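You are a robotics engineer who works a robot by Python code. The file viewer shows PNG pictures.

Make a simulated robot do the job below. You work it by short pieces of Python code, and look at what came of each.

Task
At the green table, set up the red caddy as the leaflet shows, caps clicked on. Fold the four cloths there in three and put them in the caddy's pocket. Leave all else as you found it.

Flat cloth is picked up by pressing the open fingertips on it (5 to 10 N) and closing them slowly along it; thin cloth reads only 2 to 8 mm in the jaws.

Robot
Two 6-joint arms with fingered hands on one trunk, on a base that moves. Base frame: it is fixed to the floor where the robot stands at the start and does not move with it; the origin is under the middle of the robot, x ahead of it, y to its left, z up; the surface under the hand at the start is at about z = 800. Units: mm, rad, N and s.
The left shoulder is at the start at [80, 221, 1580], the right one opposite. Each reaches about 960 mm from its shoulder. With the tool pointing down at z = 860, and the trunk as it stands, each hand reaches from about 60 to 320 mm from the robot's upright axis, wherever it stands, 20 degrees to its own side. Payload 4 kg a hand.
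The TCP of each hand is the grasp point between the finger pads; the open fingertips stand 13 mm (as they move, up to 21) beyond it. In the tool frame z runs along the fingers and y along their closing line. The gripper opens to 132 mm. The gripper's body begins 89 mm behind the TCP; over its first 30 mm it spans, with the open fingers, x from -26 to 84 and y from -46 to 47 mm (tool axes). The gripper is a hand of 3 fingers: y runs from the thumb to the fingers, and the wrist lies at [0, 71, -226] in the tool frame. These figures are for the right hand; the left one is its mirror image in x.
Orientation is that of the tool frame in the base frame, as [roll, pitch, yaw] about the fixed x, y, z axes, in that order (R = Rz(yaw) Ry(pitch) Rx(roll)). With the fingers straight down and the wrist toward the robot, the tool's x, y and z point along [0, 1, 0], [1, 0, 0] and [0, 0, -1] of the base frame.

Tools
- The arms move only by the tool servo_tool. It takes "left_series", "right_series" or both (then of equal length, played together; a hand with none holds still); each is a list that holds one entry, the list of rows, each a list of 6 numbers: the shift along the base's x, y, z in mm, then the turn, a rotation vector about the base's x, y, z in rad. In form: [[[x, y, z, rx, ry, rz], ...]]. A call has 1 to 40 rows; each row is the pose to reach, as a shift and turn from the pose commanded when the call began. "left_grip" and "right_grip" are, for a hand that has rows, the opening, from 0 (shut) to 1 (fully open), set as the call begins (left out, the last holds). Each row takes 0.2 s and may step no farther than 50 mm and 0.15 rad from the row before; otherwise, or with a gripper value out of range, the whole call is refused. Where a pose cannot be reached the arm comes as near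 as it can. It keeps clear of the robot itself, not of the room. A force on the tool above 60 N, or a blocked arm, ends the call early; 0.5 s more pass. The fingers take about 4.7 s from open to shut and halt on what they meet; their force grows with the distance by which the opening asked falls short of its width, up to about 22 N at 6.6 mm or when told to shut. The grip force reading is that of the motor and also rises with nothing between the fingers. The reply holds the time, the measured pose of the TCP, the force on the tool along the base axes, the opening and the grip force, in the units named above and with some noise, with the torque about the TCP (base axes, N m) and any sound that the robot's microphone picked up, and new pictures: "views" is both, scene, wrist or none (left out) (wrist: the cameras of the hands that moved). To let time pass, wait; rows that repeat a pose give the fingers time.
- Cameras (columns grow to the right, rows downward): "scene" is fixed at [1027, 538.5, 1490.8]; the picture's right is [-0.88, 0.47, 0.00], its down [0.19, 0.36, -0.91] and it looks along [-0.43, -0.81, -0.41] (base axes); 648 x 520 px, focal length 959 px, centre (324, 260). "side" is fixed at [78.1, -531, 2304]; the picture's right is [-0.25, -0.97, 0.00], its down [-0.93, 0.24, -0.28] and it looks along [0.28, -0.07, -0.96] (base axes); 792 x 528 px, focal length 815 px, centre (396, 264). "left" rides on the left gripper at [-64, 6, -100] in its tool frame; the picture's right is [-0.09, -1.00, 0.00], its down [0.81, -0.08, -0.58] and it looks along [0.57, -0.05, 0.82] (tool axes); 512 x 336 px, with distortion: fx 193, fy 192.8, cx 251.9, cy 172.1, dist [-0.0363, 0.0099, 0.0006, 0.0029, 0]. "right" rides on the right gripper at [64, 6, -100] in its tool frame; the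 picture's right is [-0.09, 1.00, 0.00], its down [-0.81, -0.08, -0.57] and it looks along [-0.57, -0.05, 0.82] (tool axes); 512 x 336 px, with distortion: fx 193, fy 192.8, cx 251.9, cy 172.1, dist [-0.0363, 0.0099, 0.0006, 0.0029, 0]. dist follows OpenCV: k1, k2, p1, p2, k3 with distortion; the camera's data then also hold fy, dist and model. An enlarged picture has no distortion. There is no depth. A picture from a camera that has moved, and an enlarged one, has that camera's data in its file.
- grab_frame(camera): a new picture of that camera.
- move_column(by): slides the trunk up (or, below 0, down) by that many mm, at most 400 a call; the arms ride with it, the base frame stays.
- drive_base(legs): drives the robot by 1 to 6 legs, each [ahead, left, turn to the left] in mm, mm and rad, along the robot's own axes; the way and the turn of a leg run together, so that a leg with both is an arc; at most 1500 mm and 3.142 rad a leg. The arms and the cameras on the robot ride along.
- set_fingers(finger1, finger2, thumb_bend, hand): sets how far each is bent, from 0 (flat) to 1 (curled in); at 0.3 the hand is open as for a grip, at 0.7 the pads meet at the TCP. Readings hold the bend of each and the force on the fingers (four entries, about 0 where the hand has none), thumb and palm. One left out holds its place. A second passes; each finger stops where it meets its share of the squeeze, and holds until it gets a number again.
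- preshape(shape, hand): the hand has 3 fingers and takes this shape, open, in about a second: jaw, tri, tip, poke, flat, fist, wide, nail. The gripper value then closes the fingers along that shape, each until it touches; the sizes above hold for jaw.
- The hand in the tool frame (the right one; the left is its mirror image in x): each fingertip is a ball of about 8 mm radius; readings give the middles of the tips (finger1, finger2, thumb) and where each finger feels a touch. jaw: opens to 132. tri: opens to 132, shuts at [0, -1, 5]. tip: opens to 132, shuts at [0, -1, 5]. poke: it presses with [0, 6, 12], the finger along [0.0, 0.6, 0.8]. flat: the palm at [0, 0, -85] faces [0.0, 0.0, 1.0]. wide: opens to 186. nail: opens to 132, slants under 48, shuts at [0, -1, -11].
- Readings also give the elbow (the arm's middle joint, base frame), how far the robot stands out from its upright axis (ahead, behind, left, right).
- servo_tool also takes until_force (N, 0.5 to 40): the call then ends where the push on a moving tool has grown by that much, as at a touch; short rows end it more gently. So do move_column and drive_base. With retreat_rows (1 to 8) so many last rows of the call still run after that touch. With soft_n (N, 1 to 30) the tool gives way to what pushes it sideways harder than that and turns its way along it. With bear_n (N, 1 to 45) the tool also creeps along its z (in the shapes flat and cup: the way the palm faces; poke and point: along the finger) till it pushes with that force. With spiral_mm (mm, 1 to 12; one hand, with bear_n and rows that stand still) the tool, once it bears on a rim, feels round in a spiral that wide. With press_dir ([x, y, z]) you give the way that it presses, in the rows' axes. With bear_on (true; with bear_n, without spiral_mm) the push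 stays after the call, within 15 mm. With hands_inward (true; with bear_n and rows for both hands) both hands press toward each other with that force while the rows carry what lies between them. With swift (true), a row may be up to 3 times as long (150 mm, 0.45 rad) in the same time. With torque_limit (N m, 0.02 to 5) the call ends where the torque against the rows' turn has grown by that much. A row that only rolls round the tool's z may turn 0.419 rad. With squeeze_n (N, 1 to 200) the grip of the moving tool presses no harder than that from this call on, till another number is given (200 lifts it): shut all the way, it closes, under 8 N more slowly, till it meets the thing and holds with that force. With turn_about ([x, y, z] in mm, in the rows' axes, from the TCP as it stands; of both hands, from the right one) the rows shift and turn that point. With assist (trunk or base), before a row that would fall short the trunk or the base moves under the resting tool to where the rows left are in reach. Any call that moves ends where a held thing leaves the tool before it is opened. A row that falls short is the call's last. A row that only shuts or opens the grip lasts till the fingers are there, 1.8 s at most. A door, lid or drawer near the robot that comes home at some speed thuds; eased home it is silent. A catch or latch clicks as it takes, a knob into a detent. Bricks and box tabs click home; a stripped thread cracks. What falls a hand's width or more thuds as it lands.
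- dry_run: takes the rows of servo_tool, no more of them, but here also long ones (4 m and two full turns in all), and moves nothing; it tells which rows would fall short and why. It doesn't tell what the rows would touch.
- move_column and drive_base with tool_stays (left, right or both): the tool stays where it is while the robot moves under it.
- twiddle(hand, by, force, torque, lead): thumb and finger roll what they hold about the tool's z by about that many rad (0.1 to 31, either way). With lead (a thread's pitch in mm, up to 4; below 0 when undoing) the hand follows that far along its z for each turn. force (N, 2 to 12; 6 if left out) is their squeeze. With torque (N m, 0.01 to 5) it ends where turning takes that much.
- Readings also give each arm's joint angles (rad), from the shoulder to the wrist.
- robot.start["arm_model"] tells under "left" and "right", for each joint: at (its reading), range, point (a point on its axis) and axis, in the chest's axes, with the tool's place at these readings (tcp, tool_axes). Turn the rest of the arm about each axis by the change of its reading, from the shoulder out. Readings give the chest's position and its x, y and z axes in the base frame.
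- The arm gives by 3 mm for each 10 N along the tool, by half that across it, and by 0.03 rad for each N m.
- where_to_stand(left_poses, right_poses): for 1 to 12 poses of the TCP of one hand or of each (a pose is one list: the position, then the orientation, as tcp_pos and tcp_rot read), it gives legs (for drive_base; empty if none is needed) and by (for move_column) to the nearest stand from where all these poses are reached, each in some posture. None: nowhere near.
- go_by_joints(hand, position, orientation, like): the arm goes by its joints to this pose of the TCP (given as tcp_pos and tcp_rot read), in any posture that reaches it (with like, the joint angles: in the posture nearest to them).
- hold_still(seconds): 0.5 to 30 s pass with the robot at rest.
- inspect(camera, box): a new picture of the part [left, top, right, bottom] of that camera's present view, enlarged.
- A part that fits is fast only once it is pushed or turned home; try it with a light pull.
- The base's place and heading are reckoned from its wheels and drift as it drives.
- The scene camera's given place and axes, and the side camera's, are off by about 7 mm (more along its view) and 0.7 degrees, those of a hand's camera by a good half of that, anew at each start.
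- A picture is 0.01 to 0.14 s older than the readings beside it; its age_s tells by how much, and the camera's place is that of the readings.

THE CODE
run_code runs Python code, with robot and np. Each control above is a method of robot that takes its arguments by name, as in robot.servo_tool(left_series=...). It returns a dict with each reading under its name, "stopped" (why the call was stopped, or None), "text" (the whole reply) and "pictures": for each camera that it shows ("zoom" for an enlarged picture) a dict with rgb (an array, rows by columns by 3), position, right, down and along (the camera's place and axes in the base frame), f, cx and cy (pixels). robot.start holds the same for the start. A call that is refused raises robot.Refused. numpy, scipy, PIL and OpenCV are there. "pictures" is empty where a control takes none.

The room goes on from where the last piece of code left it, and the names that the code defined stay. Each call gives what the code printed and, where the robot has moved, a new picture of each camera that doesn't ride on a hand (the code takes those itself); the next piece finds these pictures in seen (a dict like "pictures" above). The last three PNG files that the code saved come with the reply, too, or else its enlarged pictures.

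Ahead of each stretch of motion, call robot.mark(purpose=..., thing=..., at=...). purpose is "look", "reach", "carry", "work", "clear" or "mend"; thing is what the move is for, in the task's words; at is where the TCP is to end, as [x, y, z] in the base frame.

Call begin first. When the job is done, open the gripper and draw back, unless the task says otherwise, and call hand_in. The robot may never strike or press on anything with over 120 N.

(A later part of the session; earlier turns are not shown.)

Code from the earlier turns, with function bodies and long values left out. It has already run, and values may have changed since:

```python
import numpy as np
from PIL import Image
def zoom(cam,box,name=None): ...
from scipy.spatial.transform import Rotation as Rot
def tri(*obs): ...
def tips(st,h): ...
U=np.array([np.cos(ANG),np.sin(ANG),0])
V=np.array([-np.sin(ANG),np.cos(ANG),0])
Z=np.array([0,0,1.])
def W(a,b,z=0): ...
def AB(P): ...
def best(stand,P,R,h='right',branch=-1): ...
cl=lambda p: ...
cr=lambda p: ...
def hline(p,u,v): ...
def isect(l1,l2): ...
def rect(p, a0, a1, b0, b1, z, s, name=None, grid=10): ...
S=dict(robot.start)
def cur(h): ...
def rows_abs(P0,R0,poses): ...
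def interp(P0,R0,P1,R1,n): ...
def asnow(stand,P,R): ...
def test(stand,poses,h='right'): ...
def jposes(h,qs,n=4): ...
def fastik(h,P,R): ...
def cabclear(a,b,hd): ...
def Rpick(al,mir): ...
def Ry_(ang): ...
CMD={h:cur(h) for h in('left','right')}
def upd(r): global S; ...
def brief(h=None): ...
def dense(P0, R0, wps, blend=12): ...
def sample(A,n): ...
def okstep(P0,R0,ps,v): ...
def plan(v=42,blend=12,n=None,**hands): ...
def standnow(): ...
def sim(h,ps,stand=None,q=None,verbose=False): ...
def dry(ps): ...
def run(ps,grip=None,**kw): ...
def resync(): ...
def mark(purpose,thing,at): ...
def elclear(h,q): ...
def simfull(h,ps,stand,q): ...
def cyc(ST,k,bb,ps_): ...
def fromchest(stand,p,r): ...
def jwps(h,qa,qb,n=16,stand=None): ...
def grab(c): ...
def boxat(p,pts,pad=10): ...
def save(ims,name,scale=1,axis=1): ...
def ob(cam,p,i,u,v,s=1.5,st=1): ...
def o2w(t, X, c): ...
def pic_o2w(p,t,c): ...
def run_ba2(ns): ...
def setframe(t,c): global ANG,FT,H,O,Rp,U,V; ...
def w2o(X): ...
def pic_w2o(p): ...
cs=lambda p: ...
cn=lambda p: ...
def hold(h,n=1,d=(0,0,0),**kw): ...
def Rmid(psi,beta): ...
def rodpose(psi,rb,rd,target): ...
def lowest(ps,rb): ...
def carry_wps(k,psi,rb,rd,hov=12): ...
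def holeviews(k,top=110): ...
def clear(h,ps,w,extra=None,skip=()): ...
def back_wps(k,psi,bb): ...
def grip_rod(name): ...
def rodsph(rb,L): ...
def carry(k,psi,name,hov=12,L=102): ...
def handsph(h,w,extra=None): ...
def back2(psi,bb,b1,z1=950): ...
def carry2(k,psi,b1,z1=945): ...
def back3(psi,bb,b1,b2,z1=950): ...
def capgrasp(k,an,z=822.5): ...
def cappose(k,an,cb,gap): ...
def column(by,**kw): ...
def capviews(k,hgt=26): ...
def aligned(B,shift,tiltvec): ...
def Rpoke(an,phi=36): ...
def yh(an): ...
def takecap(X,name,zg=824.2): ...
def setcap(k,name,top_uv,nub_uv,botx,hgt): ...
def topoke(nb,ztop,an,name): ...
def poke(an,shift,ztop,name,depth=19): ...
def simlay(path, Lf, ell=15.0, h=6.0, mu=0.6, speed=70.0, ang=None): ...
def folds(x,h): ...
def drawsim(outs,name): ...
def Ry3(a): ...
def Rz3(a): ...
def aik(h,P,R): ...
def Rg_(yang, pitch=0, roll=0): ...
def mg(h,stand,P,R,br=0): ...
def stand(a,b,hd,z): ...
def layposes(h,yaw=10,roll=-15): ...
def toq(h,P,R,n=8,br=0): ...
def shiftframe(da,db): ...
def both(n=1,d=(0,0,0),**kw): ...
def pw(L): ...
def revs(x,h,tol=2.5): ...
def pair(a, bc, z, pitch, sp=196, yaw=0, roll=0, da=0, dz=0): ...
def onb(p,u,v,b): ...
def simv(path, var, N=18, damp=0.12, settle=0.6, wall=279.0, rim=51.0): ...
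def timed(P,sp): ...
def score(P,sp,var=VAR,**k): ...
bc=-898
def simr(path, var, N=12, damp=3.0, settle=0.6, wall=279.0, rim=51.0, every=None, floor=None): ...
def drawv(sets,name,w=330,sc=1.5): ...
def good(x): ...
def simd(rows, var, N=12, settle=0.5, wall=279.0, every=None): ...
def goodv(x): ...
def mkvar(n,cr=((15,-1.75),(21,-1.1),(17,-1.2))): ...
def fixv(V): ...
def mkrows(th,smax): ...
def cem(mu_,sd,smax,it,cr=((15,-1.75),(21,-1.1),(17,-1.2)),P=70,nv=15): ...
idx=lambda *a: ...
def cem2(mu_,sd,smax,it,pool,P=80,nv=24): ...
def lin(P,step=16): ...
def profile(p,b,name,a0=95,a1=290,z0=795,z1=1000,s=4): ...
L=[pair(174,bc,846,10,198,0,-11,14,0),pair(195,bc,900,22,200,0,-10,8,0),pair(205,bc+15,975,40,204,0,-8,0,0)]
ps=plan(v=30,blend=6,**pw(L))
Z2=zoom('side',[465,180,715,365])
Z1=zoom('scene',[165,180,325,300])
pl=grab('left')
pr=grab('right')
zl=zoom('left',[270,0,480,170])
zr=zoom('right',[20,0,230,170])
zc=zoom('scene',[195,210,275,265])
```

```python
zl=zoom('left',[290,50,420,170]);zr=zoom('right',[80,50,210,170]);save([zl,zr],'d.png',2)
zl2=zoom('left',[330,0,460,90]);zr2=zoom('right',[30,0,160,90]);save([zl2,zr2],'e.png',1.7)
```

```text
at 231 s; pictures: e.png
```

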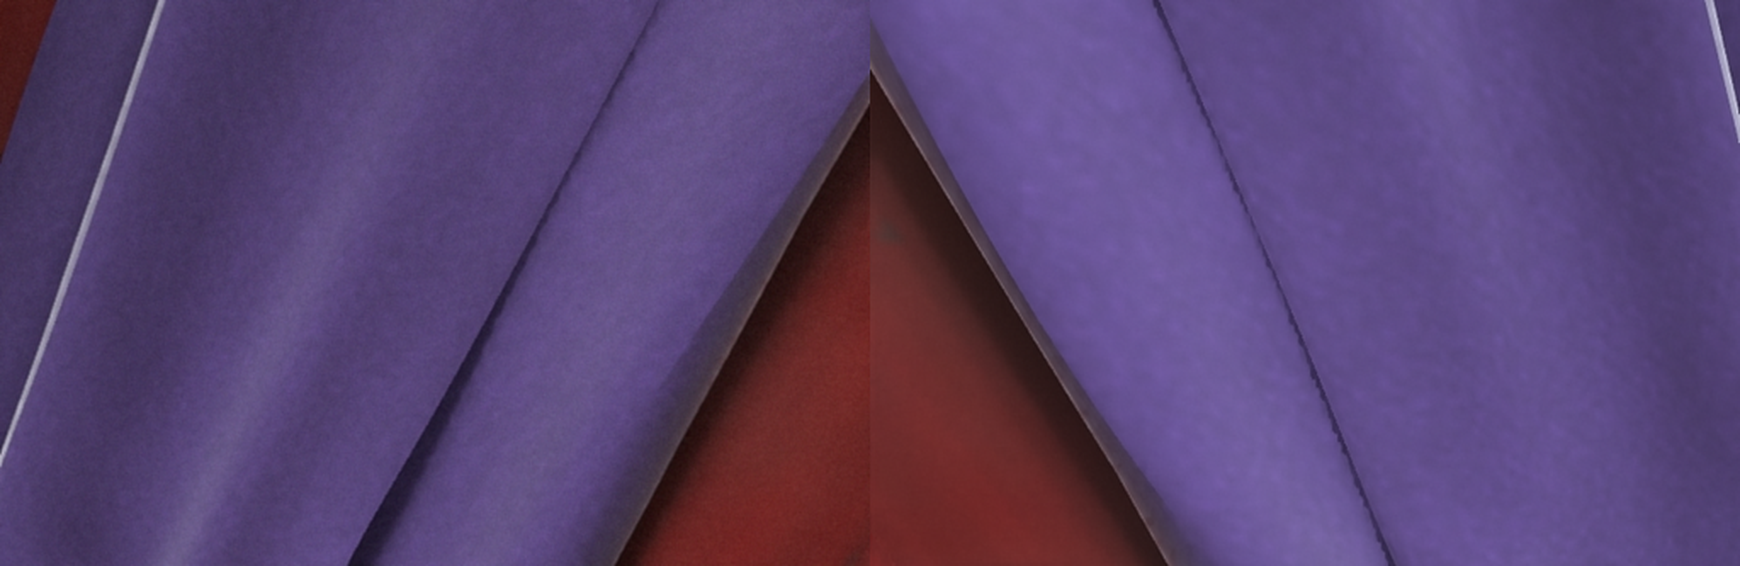

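```python
zl=zoom('left',[290,70,410,170]);zr=zoom('right',[90,70,210,170]);save([zl,zr],'d.png',1.6)
print(zl['rgb'].shape,zc['rgb'].shape)
profile(cn(zc),-1029,'a.png',a0=115,a1=255,z0=795,z1=840,s=8)
A0=rect(cl(zl),120,260,-870,-760,815,5,'b.png');A1=rect(cr(zr),120,260,-1050,-940,815,5,'c.png')
save([np.array(Image.open('b.png')),np.array(Image.open('c.png'))],'b.png');import os;os.remove('c.png')
```

```text
(333, 512, 3) (520, 648, 3)
at 231 s; pictures: d.png, a.png, b.png
```

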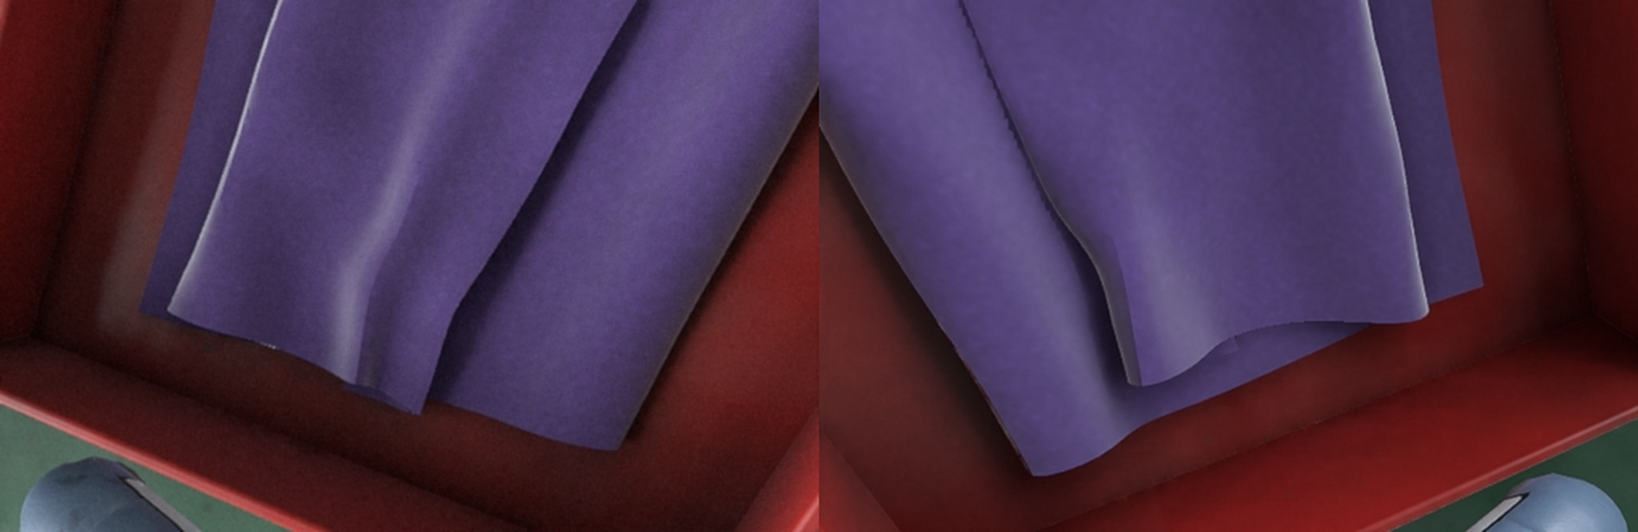

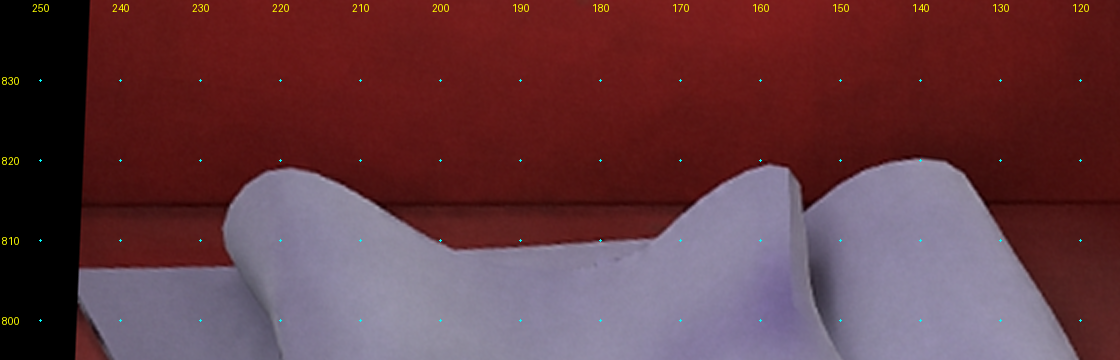

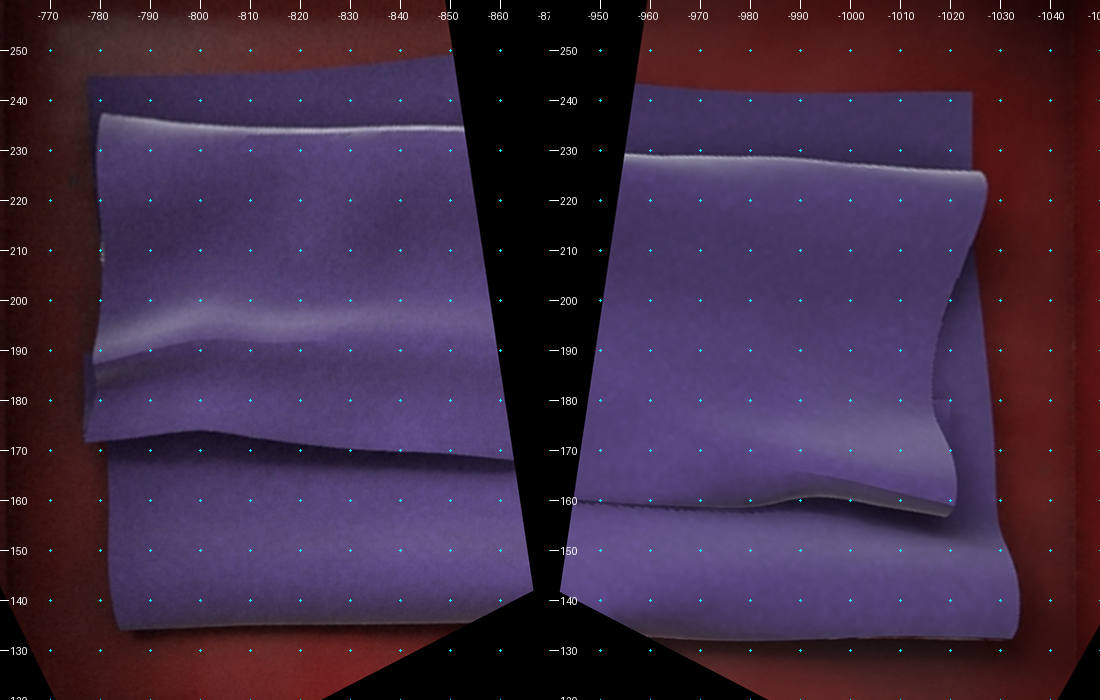

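```python
st=standnow();print(st[3])
for z in(st[3],st[3]-25):
  for yaw in(0,10,20):
    print(round(z),yaw,[((p,r),round(float(mg('left',(*st[:3],z),W(183,-802,825),Rg_(yaw,p,r))),2)) for p in(-3,0,3) for r in(-5,-10,-14)])
# heights of the left corner features, from the left camera and the side camera
t=tri((cl(zl),422/1.6,414/1.6),(cr(grab('right')),0,0)) if 0 else None
zs=zoom('side',[485,255,545,320]);save([zs],'a.png',1.5)
```

```text
1464.3
1464 0 [((-3, -5), -1.0), ((-3, -10), -1.0), ((-3, -14), -1.0), ((0, -5), -1.0), ((0, -10), -1.0), ((0, -14), 0.04), ((3, -5), -1.0), ((3, -10), 0.01), ((3, -14), 0.13)]
1464 10 [((-3, -5), -1.0), ((-3, -10), -1.0), ((-3, -14), 0.03), ((0, -5), -1.0), ((0, -10), 0.02), ((0, -14), 0.12), ((3, -5), -1.0), ((3, -10), 0.11), ((3, -14), 0.21)]
1464 20 [((-3, -5), -1.0), ((-3, -10), 0.03), ((-3, -14), 0.12), ((0, -5), -0.01), ((0, -10), 0.13), ((0, -14), 0.22), ((3, -5), 0.07), ((3, -10), 0.21), ((3, -14), 0.31)]
1439 0 [((-3, -5), -1.0), ((-3, -10), 0.01), ((-3, -14), 0.12), ((0, -5), -1.0), ((0, -10), 0.1), ((0, -14), 0.22), ((3, -5), 0.02), ((3, -10), 0.19), ((3, -14), 0.31)]
1439 10 [((-3, -5), -1.0), ((-3, -10), 0.11), ((-3, -14), 0.21), ((0, -5), 0.05), ((0, -10), 0.2), ((0, -14), 0.31), ((3, -5), 0.13), ((3, -10), 0.29), ((3, -14), 0.4)]
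1439 20 [((-3, -5), 0.08), ((-3, -10), 0.21), ((-3, -14), 0.31), ((0, -5), 0.17), ((0, -10), 0.31), ((0, -14), 0.4), ((3, -5), 0.25), ((3, -10), 0.39), ((3, -14), 0.49)]
at 231 s; pictures: a.png
```

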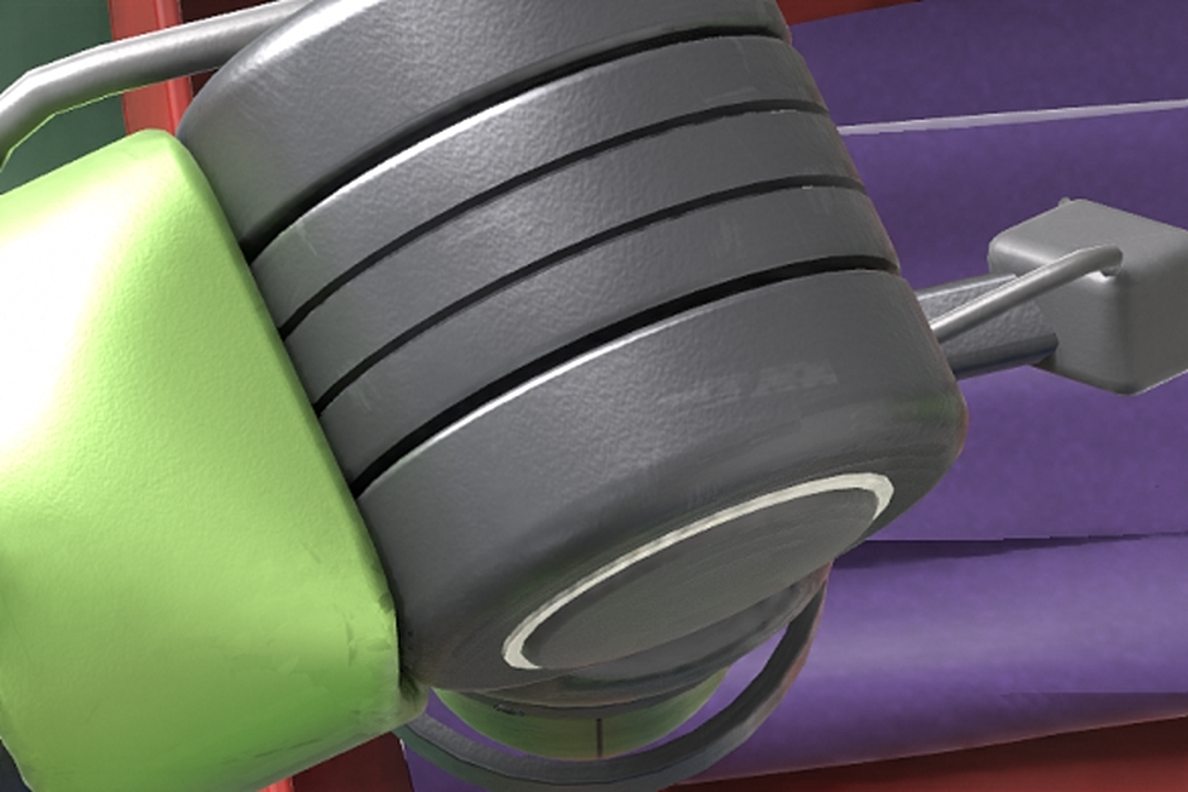

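```python
PL=pl;PR=pr;ZL0=zl;ZR0=zr
G={'left':(W(184,-803,842),Rg_(10,1,-9)),'right':(W(163,-1002,842),Rg_(0,0,-4))}
x,y,hd,zc_=standnow()
for z in(1464,1450,1438): print(z,[round(float(mg(h,(x,y,hd,z),G[h][0]-d*Z,G[h][1])),2) for h in G for d in(0,17)])
for yaw,roll in((-10,-4),(0,-10),(-20,0),(10,0),(0,0),(20,0)): print(yaw,roll,[round(float(mg('right',(x,y,hd,z),W(163,-1002,zz),Rg_(yaw,0,roll))),2) for z in(1464,1450) for zz in(842,825)])
```

```text
1464 [0.13, 0.01, 0.08, 0.14]
1450 [0.23, 0.11, 0.04, 0.09]
1438 [0.31, 0.2, -0.0, 0.05]
-10 -4 [0.04, 0.11, -0.01, 0.05]
0 -10 [0.09, 0.15, 0.05, 0.1]
-20 0 [0.02, 0.11, -0.04, 0.03]
10 0 [0.13, 0.19, 0.09, 0.14]
0 0 [0.08, 0.15, 0.03, 0.09]
20 0 [0.19, 0.25, 0.15, 0.2]
at 231 s; pictures: none, as the robot has not moved
```

```python
G={'left':(W(184,-803,842),Rg_(13,1,-9)),'right':(W(164,-1002,842),Rg_(4,1,-5))}
mark('mend','purple cloth',G['right'][0])
column(-9)
ps=plan(v=30,blend=6,**{h:[(G[h][0]+45*Z+10*U,Rg_(8,15,-9)),G[h]] for h in G})
print(len(ps['left']),{h:sim(h,ps[h])['worst'][:2] for h in ps},{h:clear(h,ps[h],24) for h in ps},dry(ps).split('\n')[0])
run(ps,grip={'left':.19,'right':.13});brief()
pl=grab('left');pr=grab('right')
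zl=zoom('left',[150,40,400,230]);zr=zoom('right',[110,40,360,230]);save([zl,zr],'b.png',1.6)
```

```text
9 {'left': (np.float64(0.31), 0), 'right': (np.float64(0.08), 7)} {'left': {'table': (26, 8.75, 28), 'wL': (11, 8.0, 25)}, 'right': {'table': (27, 8.75, 18), 'block': (29, 8.75, 35), 'wN': (16, 8.75, 34), 'wR': (27, 8.75, 25), 'r4': (24, 7.25, 32)}} every row is in reach
t=233.7 stop=None
left: ab=[ 184.82 -802.84  841.6 ] F=[0.9, 0.6, -0.8] M=[-0.09, 0.16, 0.0] w=24.4 gf=0.0 ff=[0.0, 0.1, 0.0, 0.0, 0.0, 0.0] tips=[[-11.8, 20.2, 4.7], [12.1, 20.0, 5.4], [0.2, -20.8, 4.3]] q=[-0.658, 0.635, 0.0, 0.717, 0.73, -1.468, 1.112]
right: ab=[  163.85 -1001.63   842.  ] F=[0.0, 0.2, 0.1] M=[-0.06, 0.0, 0.03] w=16.5 gf=0.0 ff=[0.1, 0.0, 0.0, 0.0, 0.0, 0.0] tips=[[11.9, 15.8, 4.9], [-11.4, 16.8, 4.4], [0.6, -18.0, 4.5]] q=[0.236, 0.482, 0.0, 0.991, -0.52, -1.932, -0.752]
at 234 s; pictures: scene, side, b.png
```

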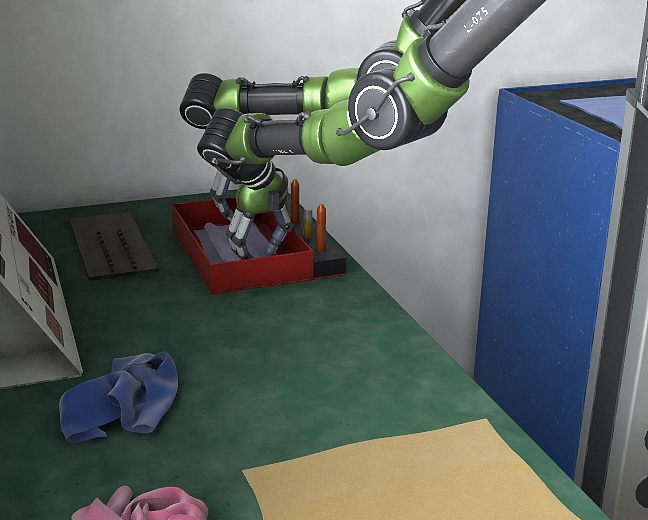

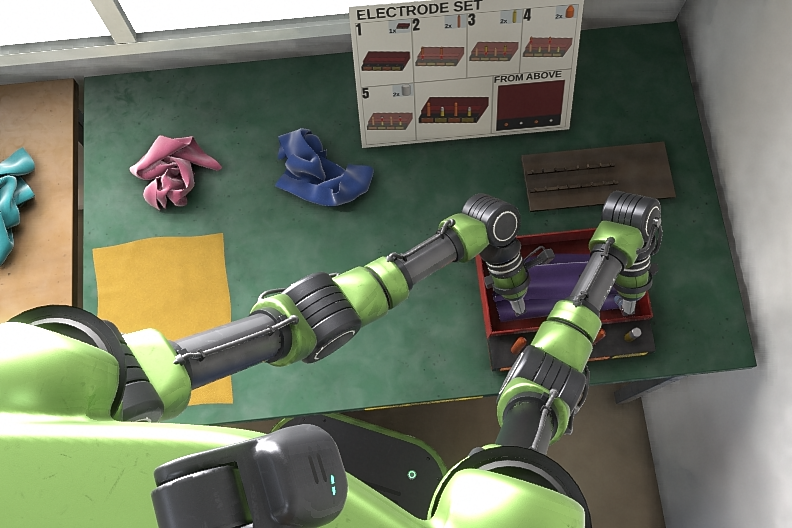

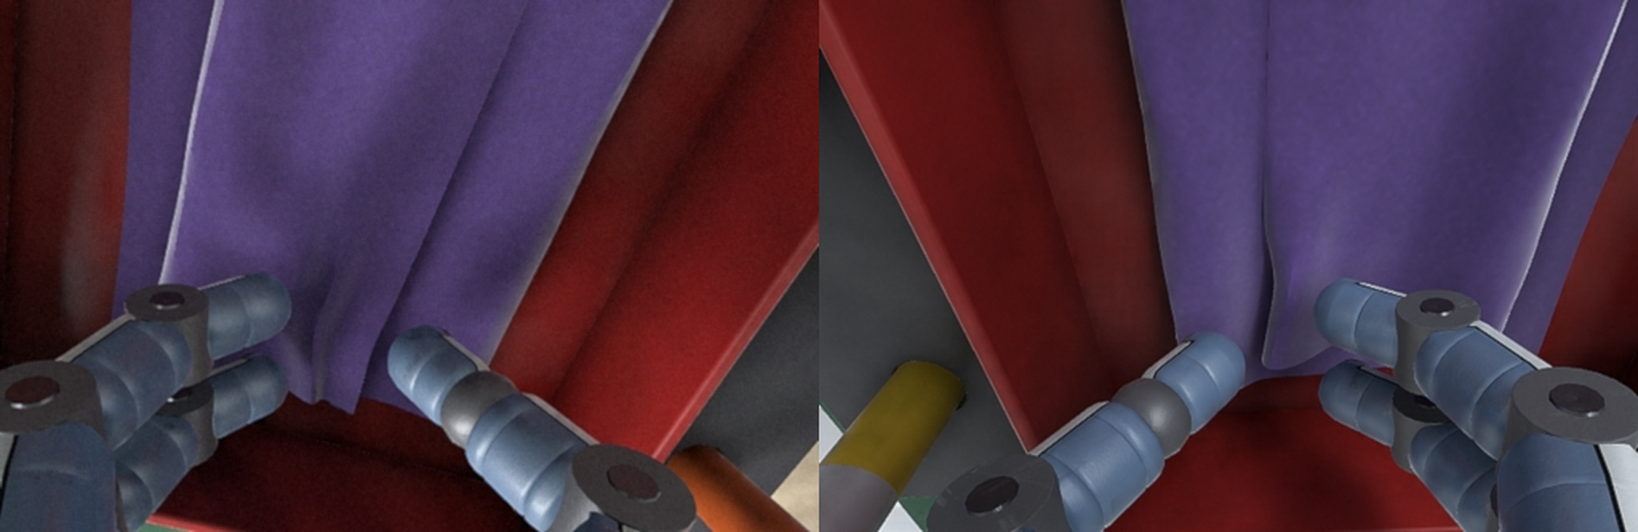

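```python
for n,o in (('Lcorner',[(cl(ZL0),422/1.6,414/1.6),(cl(zl),355/1.6,414/1.6)]),('Lridge',[(cl(ZL0),362/1.6,386/1.6),(cl(zl),313/1.6,403/1.6)]),('Rridge',[(cr(ZR0),(1140-819.2)/1.6,386/1.6),(cr(zr),(1272-819.2)/1.6,368/1.6)])):
    t=tri(*o);print(n,AB(t[0]),t[1:])
for h in CMD: print(h,[AB(t).round(1) for t in tips(S,h)])
A0=rect(cl(zl),140,230,-860,-770,815,7,'b.png');A1=rect(cr(zr),120,210,-1040,-950,818,7,'c.png')
save([np.array(Image.open('b.png')),np.array(Image.open('c.png'))],'b.png');os.remove('c.png')
```

```text
Lcorner [ 170.75 -778.41  817.8 ] ([0.3, 0.3],)
Lridge [ 184.51 -780.55  821.8 ] ([0.1, 0.1],)
Rridge [  159.26 -1017.97   820.9 ] ([1.3, 1.3],)
left [array([ 207.3, -810.3,  838.5]), array([ 201.6, -787.5,  834. ]), array([ 164.6, -808.1,  837.7])]
right [array([ 178.8, -989. ,  836.3]), array([  181.5, -1012.1,   838.8]), array([  145.9, -1002.8,   837.2])]
at 234 s; pictures: b.png
```

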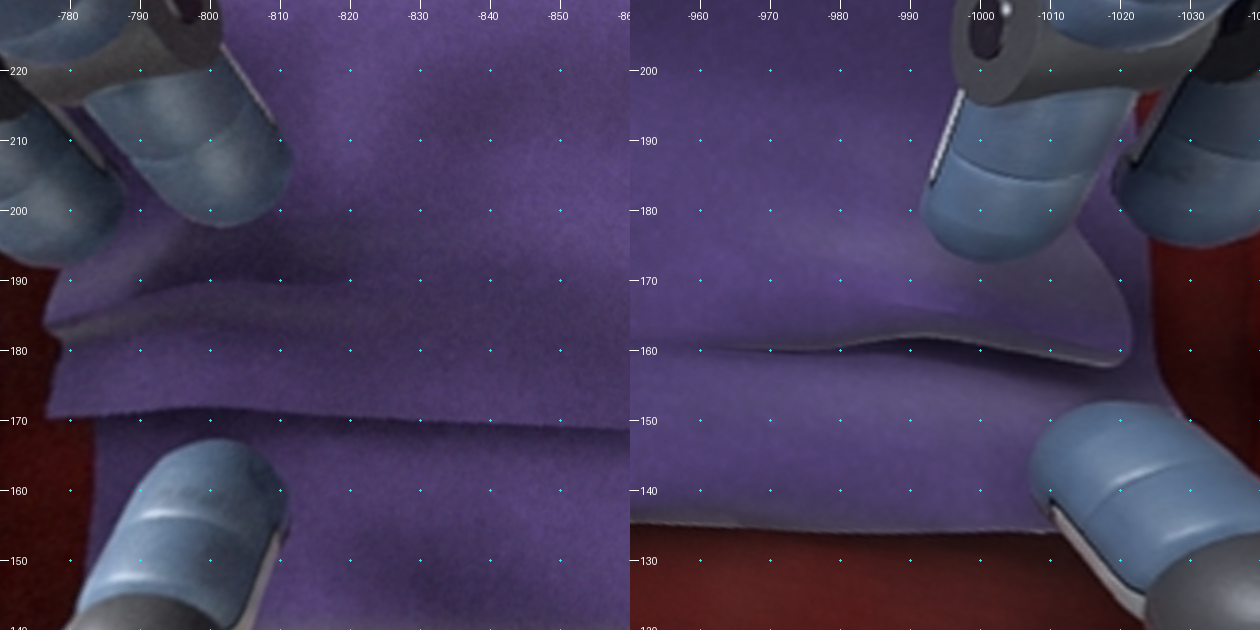

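```python
ps=plan(v=9,left=[(CMD['left'][0]-3.5*U-17*Z+1*V,CMD['left'][1])],right=[(CMD['right'][0]-17.5*Z+0.5*U,CMD['right'][1])])
mark('mend','purple cloth',ps['right'][-1][0])
run(ps);brief()
zl=zoom('left',[150,40,400,230]);zr=zoom('right',[110,40,360,230]);save([zl,zr],'a.png',1.5)
if max(S['left_contact_force'][2],S['right_contact_force'][2])<2.5:
    both(5,grip={'left':0,'right':0});brief()
    zl=zoom('left',[150,40,400,230]);zr=zoom('right',[110,40,360,230]);save([zl,zr],'b.png',1.5)
```

```text
t=234.5 stop=None
left: ab=[ 180.97 -802.08  824.6 ] F=[0.5, 0.1, -0.6] M=[-0.03, 0.08, -0.01] w=24.4 gf=0.0 ff=[0.1, 0.1, 0.0, 0.1, 0.0, 0.1] tips=[[-11.8, 20.2, 4.7], [12.1, 20.0, 5.4], [0.2, -20.8, 4.3]] q=[-0.663, 0.656, 0.0, 0.627, 0.737, -1.414, 1.068]
right: ab=[  164.52 -1002.04   824.1 ] F=[-0.1, 0.1, 0.4] M=[-0.02, -0.02, 0.01] w=16.5 gf=0.1 ff=[0.0, 0.0, 0.0, 0.0, 0.0, 0.0] tips=[[11.9, 15.8, 4.9], [-11.4, 16.8, 4.4], [0.6, -18.0, 4.5]] q=[0.236, 0.499, 0.0, 0.909, -0.51, -1.876, -0.717]
t=237.1 stop=None
left: ab=[ 180.96 -801.98  825.5 ] F=[0.2, 0.6, 2.2] M=[-0.1, 0.03, 0.0] w=0.0 gf=21.4 ff=[0.0, 0.0, 0.0, 0.1, 0.0, 0.0] tips=[[-12.3, 1.9, 4.6], [11.4, 2.4, 4.8], [0.2, -1.2, 3.2]] q=[-0.663, 0.656, 0.0, 0.628, 0.737, -1.415, 1.07]
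right: ab=[  164.26 -1001.67   824.3 ] F=[0.2, 0.3, 0.8] M=[-0.01, 0.01, 0.01] w=0.0 gf=21.7 ff=[0.0, 0.0, 0.0, 0.0, 0.0, 0.0] tips=[[11.9, 6.4, 6.5], [-11.6, 4.1, 6.2], [0.0, -6.2, 3.9]] q=[0.236, 0.499, 0.0, 0.909, -0.51, -1.876, -0.719]
at 237 s; pictures: scene, side, a.png, b.png
```

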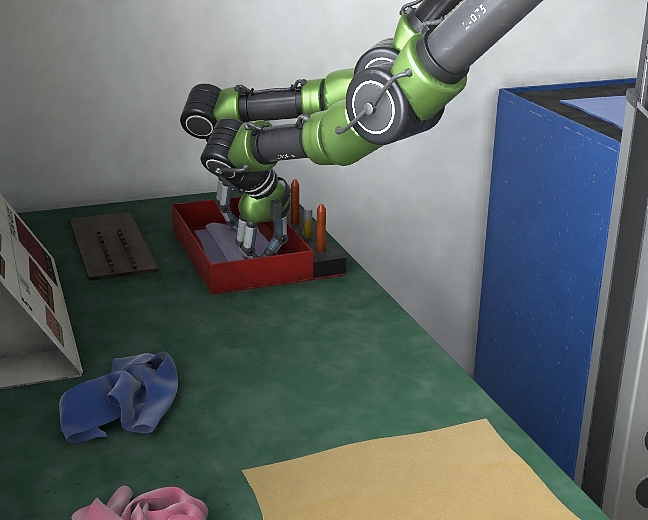

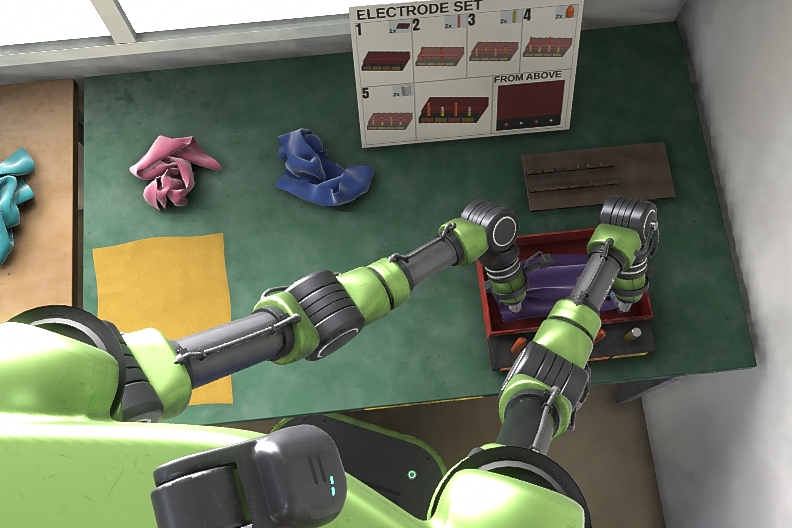

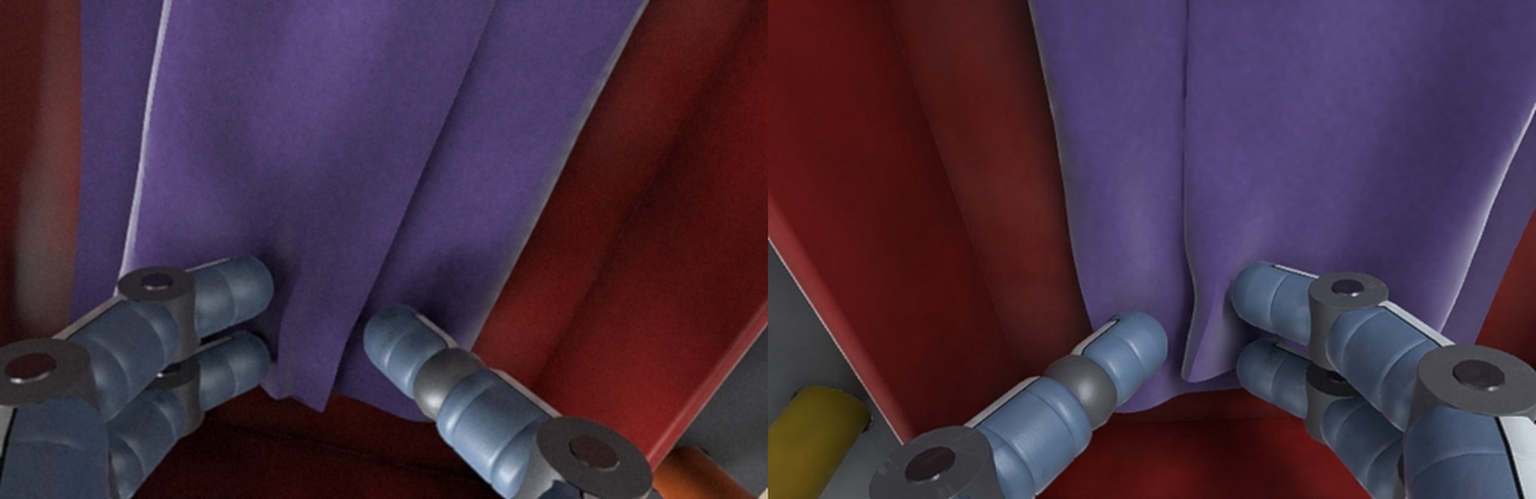

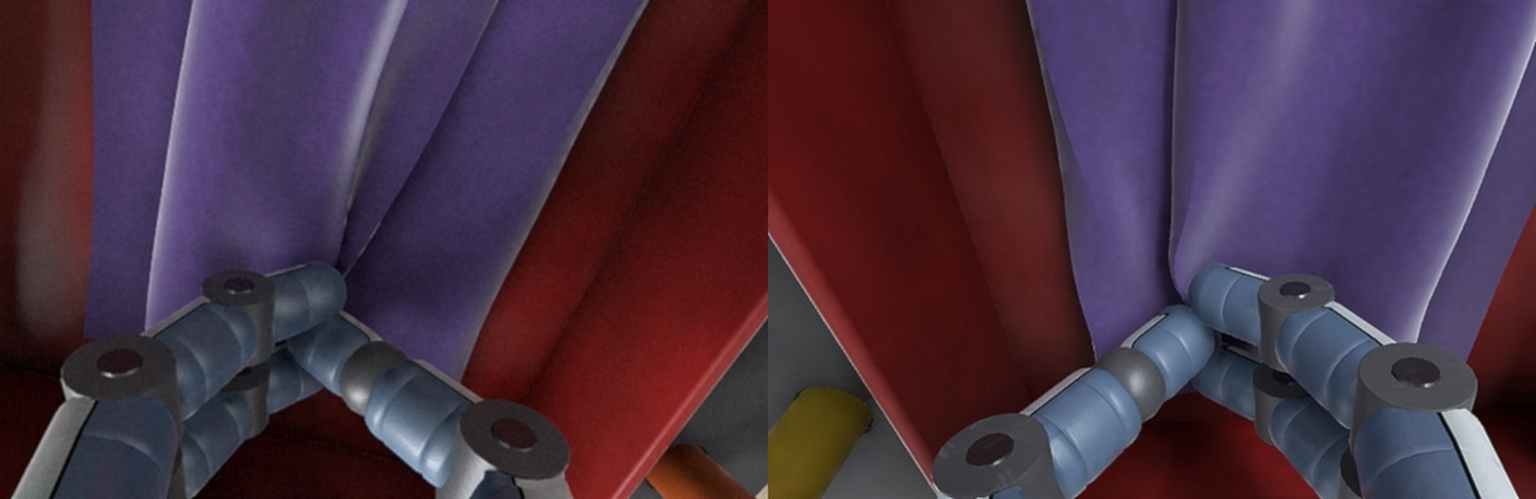

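```python
ps=plan(v=10,**{h:[(CMD[h][0]+20*Z+4*U,Rot.from_rotvec(-V*np.radians(5)).as_matrix()@CMD[h][1])] for h in CMD})
run(ps);brief()
zl=zoom('left',[150,40,400,230]);zr=zoom('right',[110,40,360,230]);save([zl,zr],'b.png',1.5)
Z1=zoom('scene',[165,180,325,300]);save([Z1],'a.png',1.4)
```

```text
t=238.2 stop=None
left: ab=[ 185.2  -801.97  844.9 ] F=[0.9, 0.4, -0.8] M=[-0.13, 0.13, -0.03] w=0.0 gf=21.9 ff=[0.0, 0.0, 0.1, 0.0, 0.0, 0.0] tips=[[-12.3, 1.9, 4.6], [12.1, 1.4, 4.7], [0.2, -0.2, 2.9]] q=[-0.686, 0.578, 0.0, 0.84, 0.654, -1.461, 1.161]
right: ab=[  167.68 -1001.58   844.7 ] F=[-0.3, 0.3, -0.2] M=[-0.02, -0.05, 0.0] w=0.0 gf=22.4 ff=[0.1, 0.0, 0.0, 0.1, 0.0, 0.1] tips=[[11.9, 6.4, 6.5], [-11.8, 3.6, 5.9], [-0.3, -4.4, 5.1]] q=[0.255, 0.433, 0.0, 1.093, -0.471, -1.908, -0.766]
at 238 s; pictures: scene, side, b.png, a.png
```

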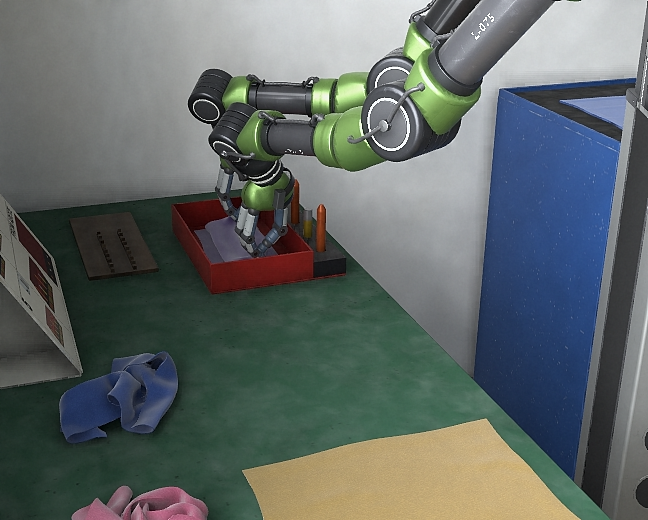

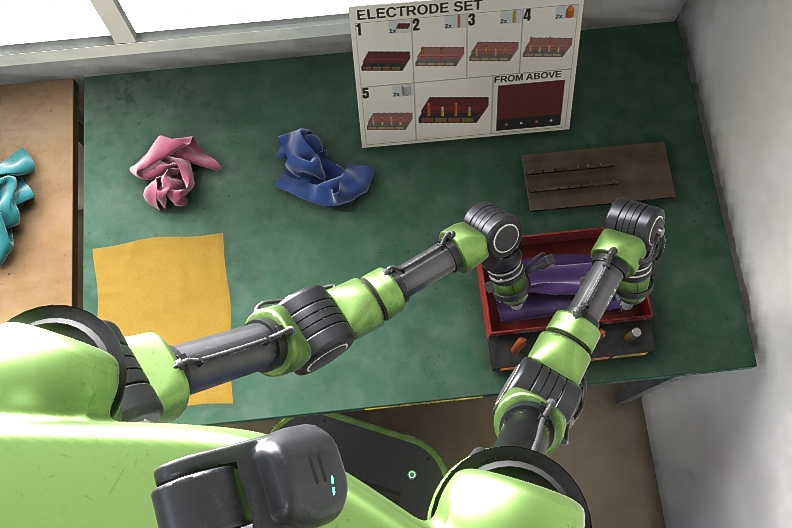

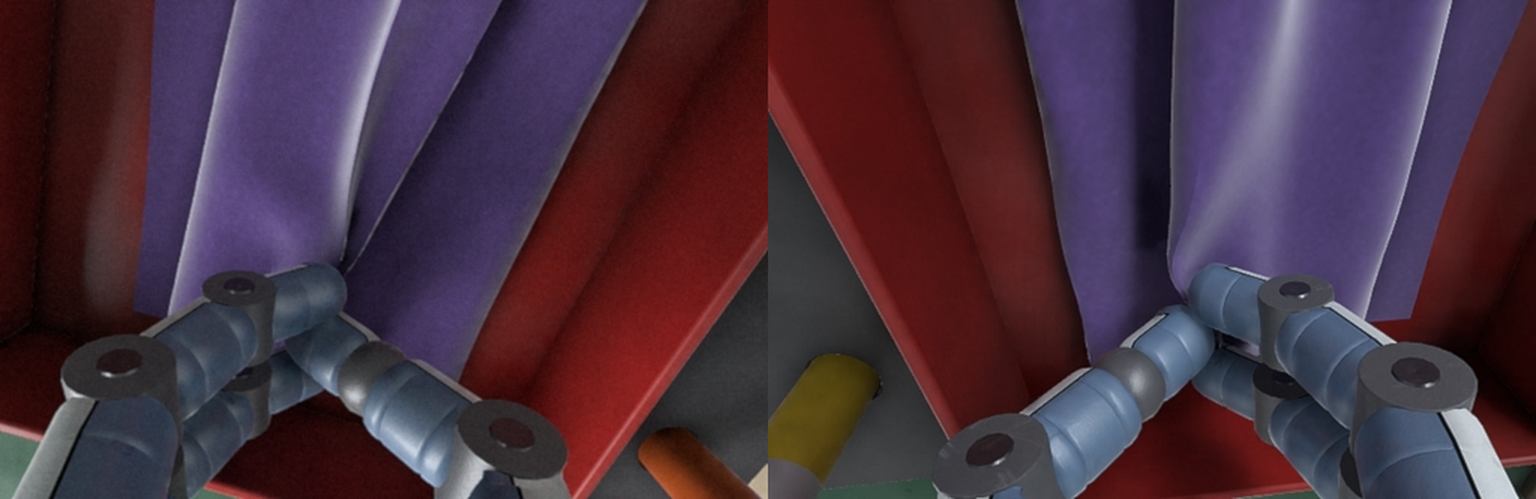

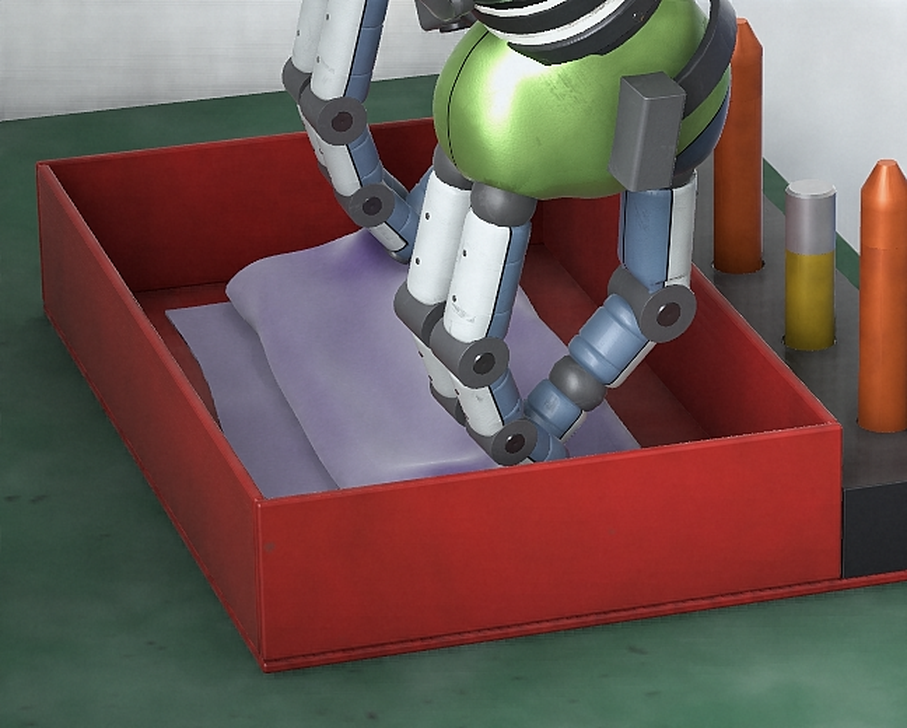

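```python
def pr2(a,z,p,da=0,dz=-15): return {'left':(W(a+da,-801.5,z+dz),Rg_(13,p,-9)),'right':(W(a,-1000,z),Rg_(4,p,-5-min(4,p/10)))}
L=[pr2(192,890,22,7,-7),pr2(197,955,42,1,-14),pr2(197,1000,50)]
ps=plan(v=20,blend=8,**pw(L));print(len(ps['left']),{h:sim(h,ps[h])['worst'][:2] for h in ps},{h:clear(h,ps[h],0) for h in ps},dry(ps).split('\n')[0])
mark('mend','purple cloth',L[-1]['right'][0])
run(ps);brief()
Z2=zoom('side',[465,180,715,365]);Z1=zoom('scene',[150,120,350,300]);save([Z2,Z1],'a.png',1.2)
profile(cn(Z1),-1029,'b.png',z1=1010)
pl=grab('left');pr=grab('right');save([pl,pr],'c.png',1.6)
```

```text
14 {'left': (np.float64(0.5), 13), 'right': (np.float64(0.11), 0)} {'left': {'wL': (12, 0.0, 25)}, 'right': {'wN': (21, 0.0, 32), 'wR': (27, 0.0, 25), 'r4': (29, 0.0, 32)}} every row is in reach
t=241.7 stop=None
left: ab=[ 197.67 -801.57  984.7 ] F=[-0.2, 0.6, -1.0] M=[-0.16, -0.19, -0.05] w=0.0 gf=2.9 ff=[0.0, 0.1, 0.0, 0.1, 0.0, 0.0] tips=[[-11.3, 3.9, 5.2], [12.3, 4.3, 5.1], [0.0, -3.7, 2.7]] q=[-0.969, 0.396, 0.0, 1.443, -0.126, -1.506, 1.536]
right: ab=[ 196.73 -999.78  999.6 ] F=[-0.3, -1.2, -0.9] M=[0.08, -0.14, 0.17] w=0.0 gf=22.2 ff=[0.1, 0.0, 0.0, 0.1, 0.0, 0.0] tips=[[12.1, 5.3, 5.4], [-11.8, 3.6, 5.9], [-0.3, -4.4, 5.1]] q=[0.443, 0.14, 0.0, 1.859, 0.002, -1.731, -0.911]
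at 242 s; pictures: scene, side, a.png, b.png, c.png
```

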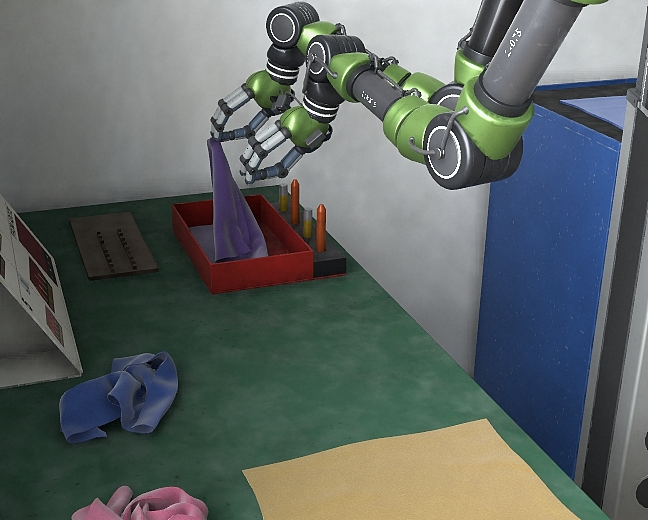

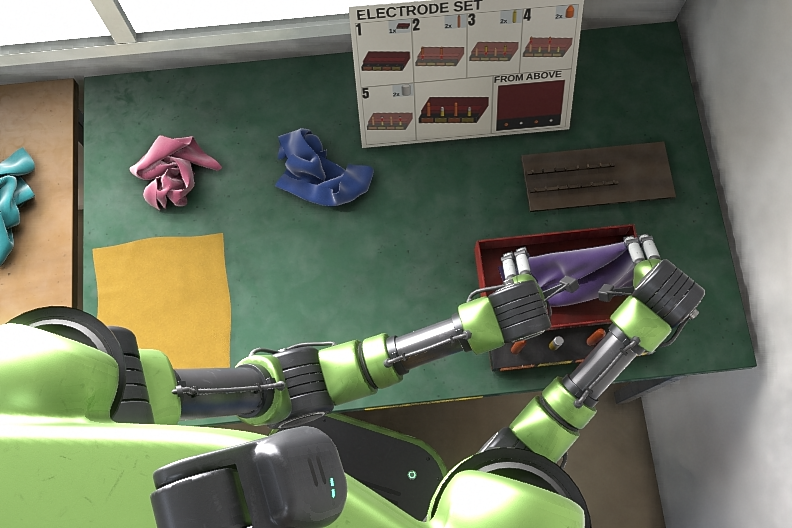

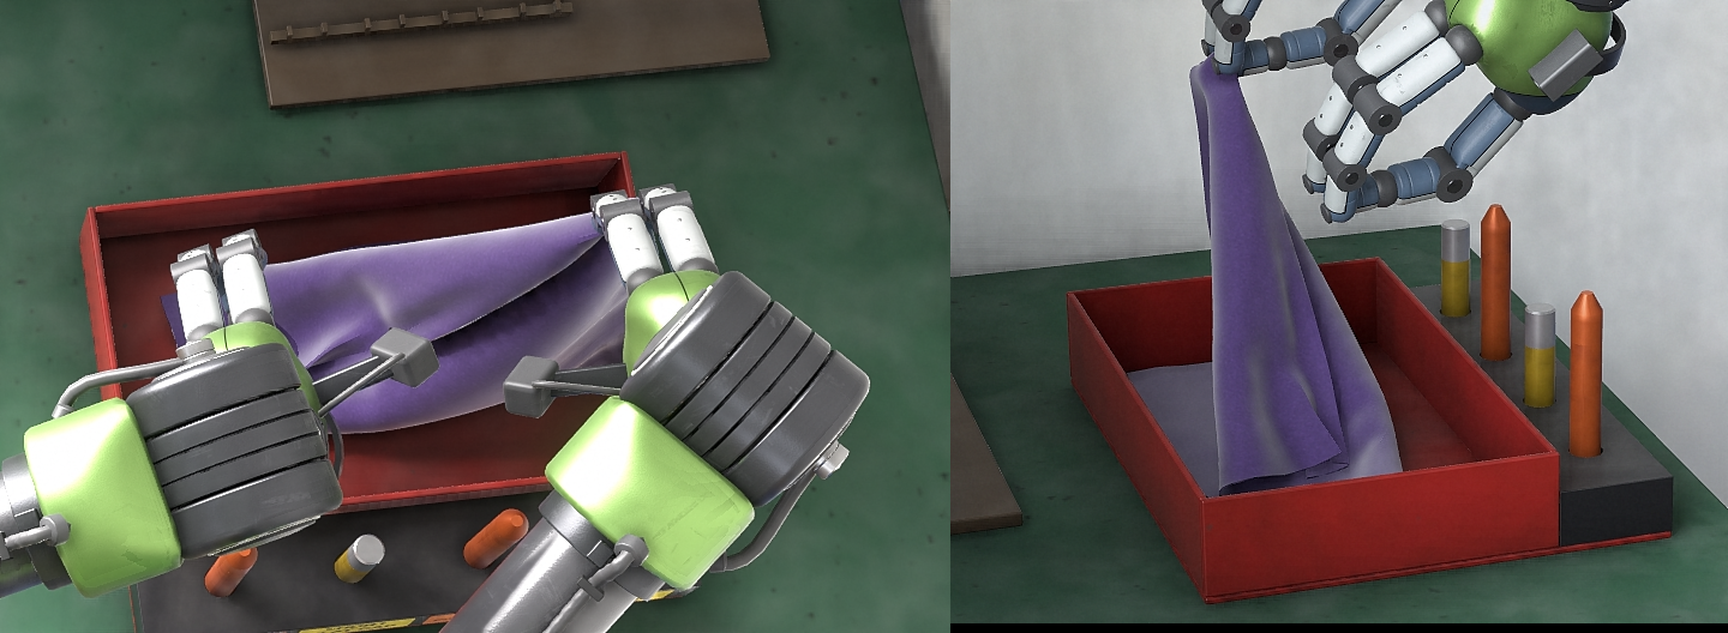

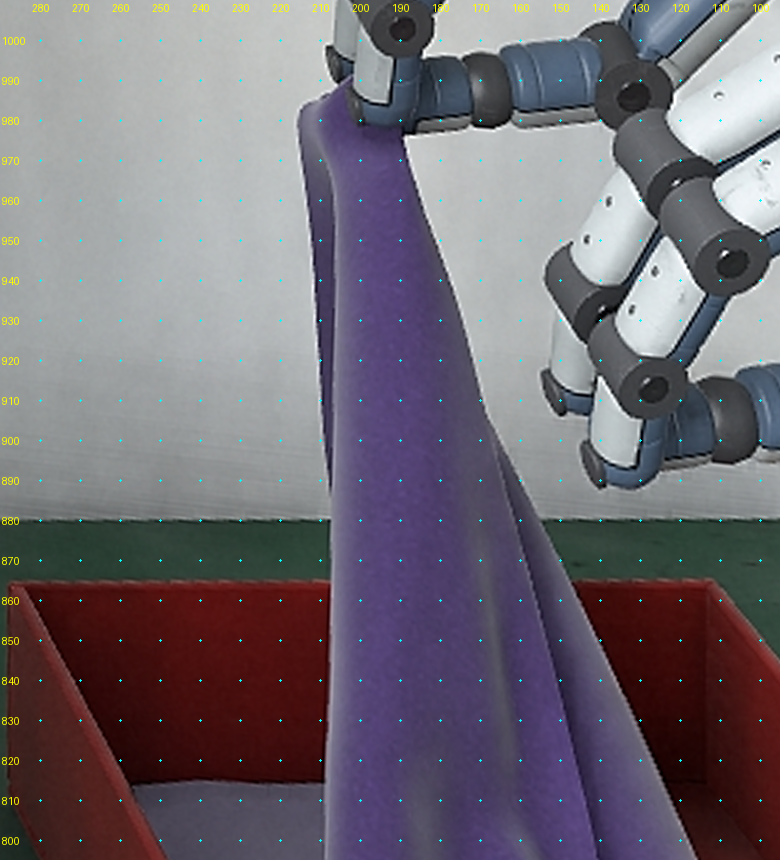

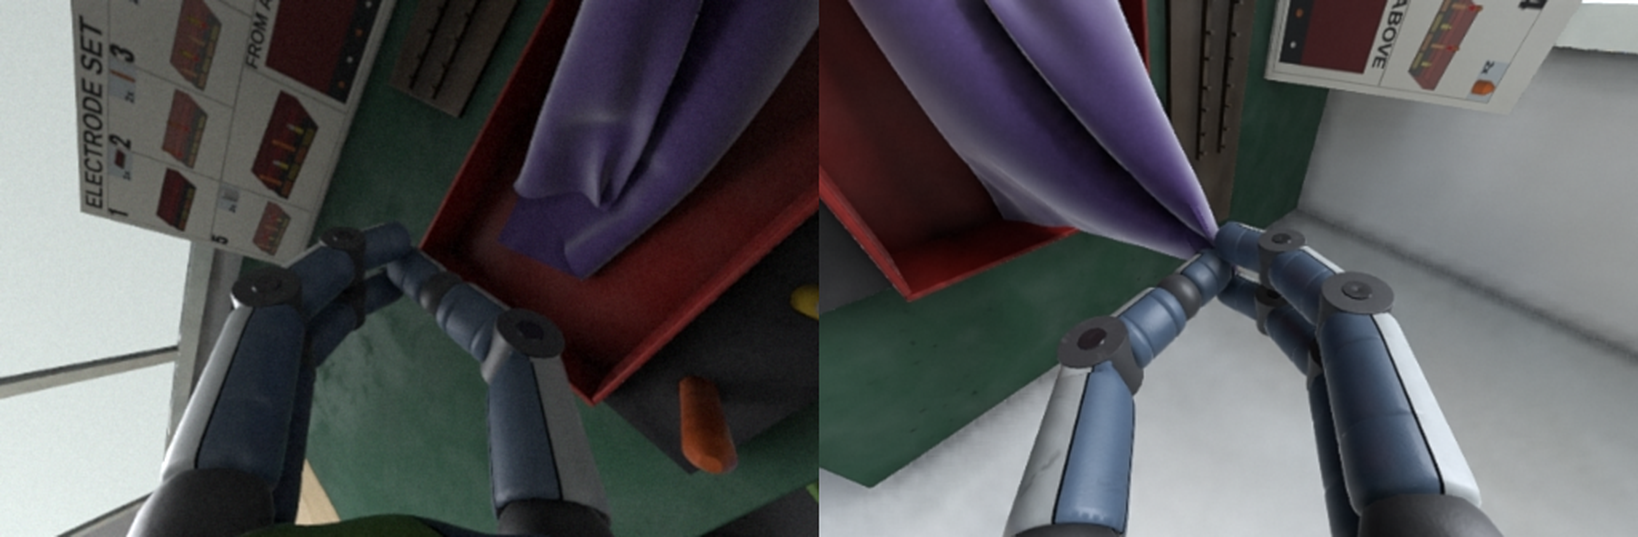

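```python
zl=zoom('left',[300,50,430,185]);zc=zoom('scene',[200,215,280,275]);zs=zoom('side',[505,240,585,310])
save([zl],'a.png',2.2);save([zc],'b.png',1.6);save([zs],'c.png',1.3);print(zl['rgb'].shape)
```

```text
(333, 512, 3)
at 242 s; pictures: a.png, b.png, c.png
```

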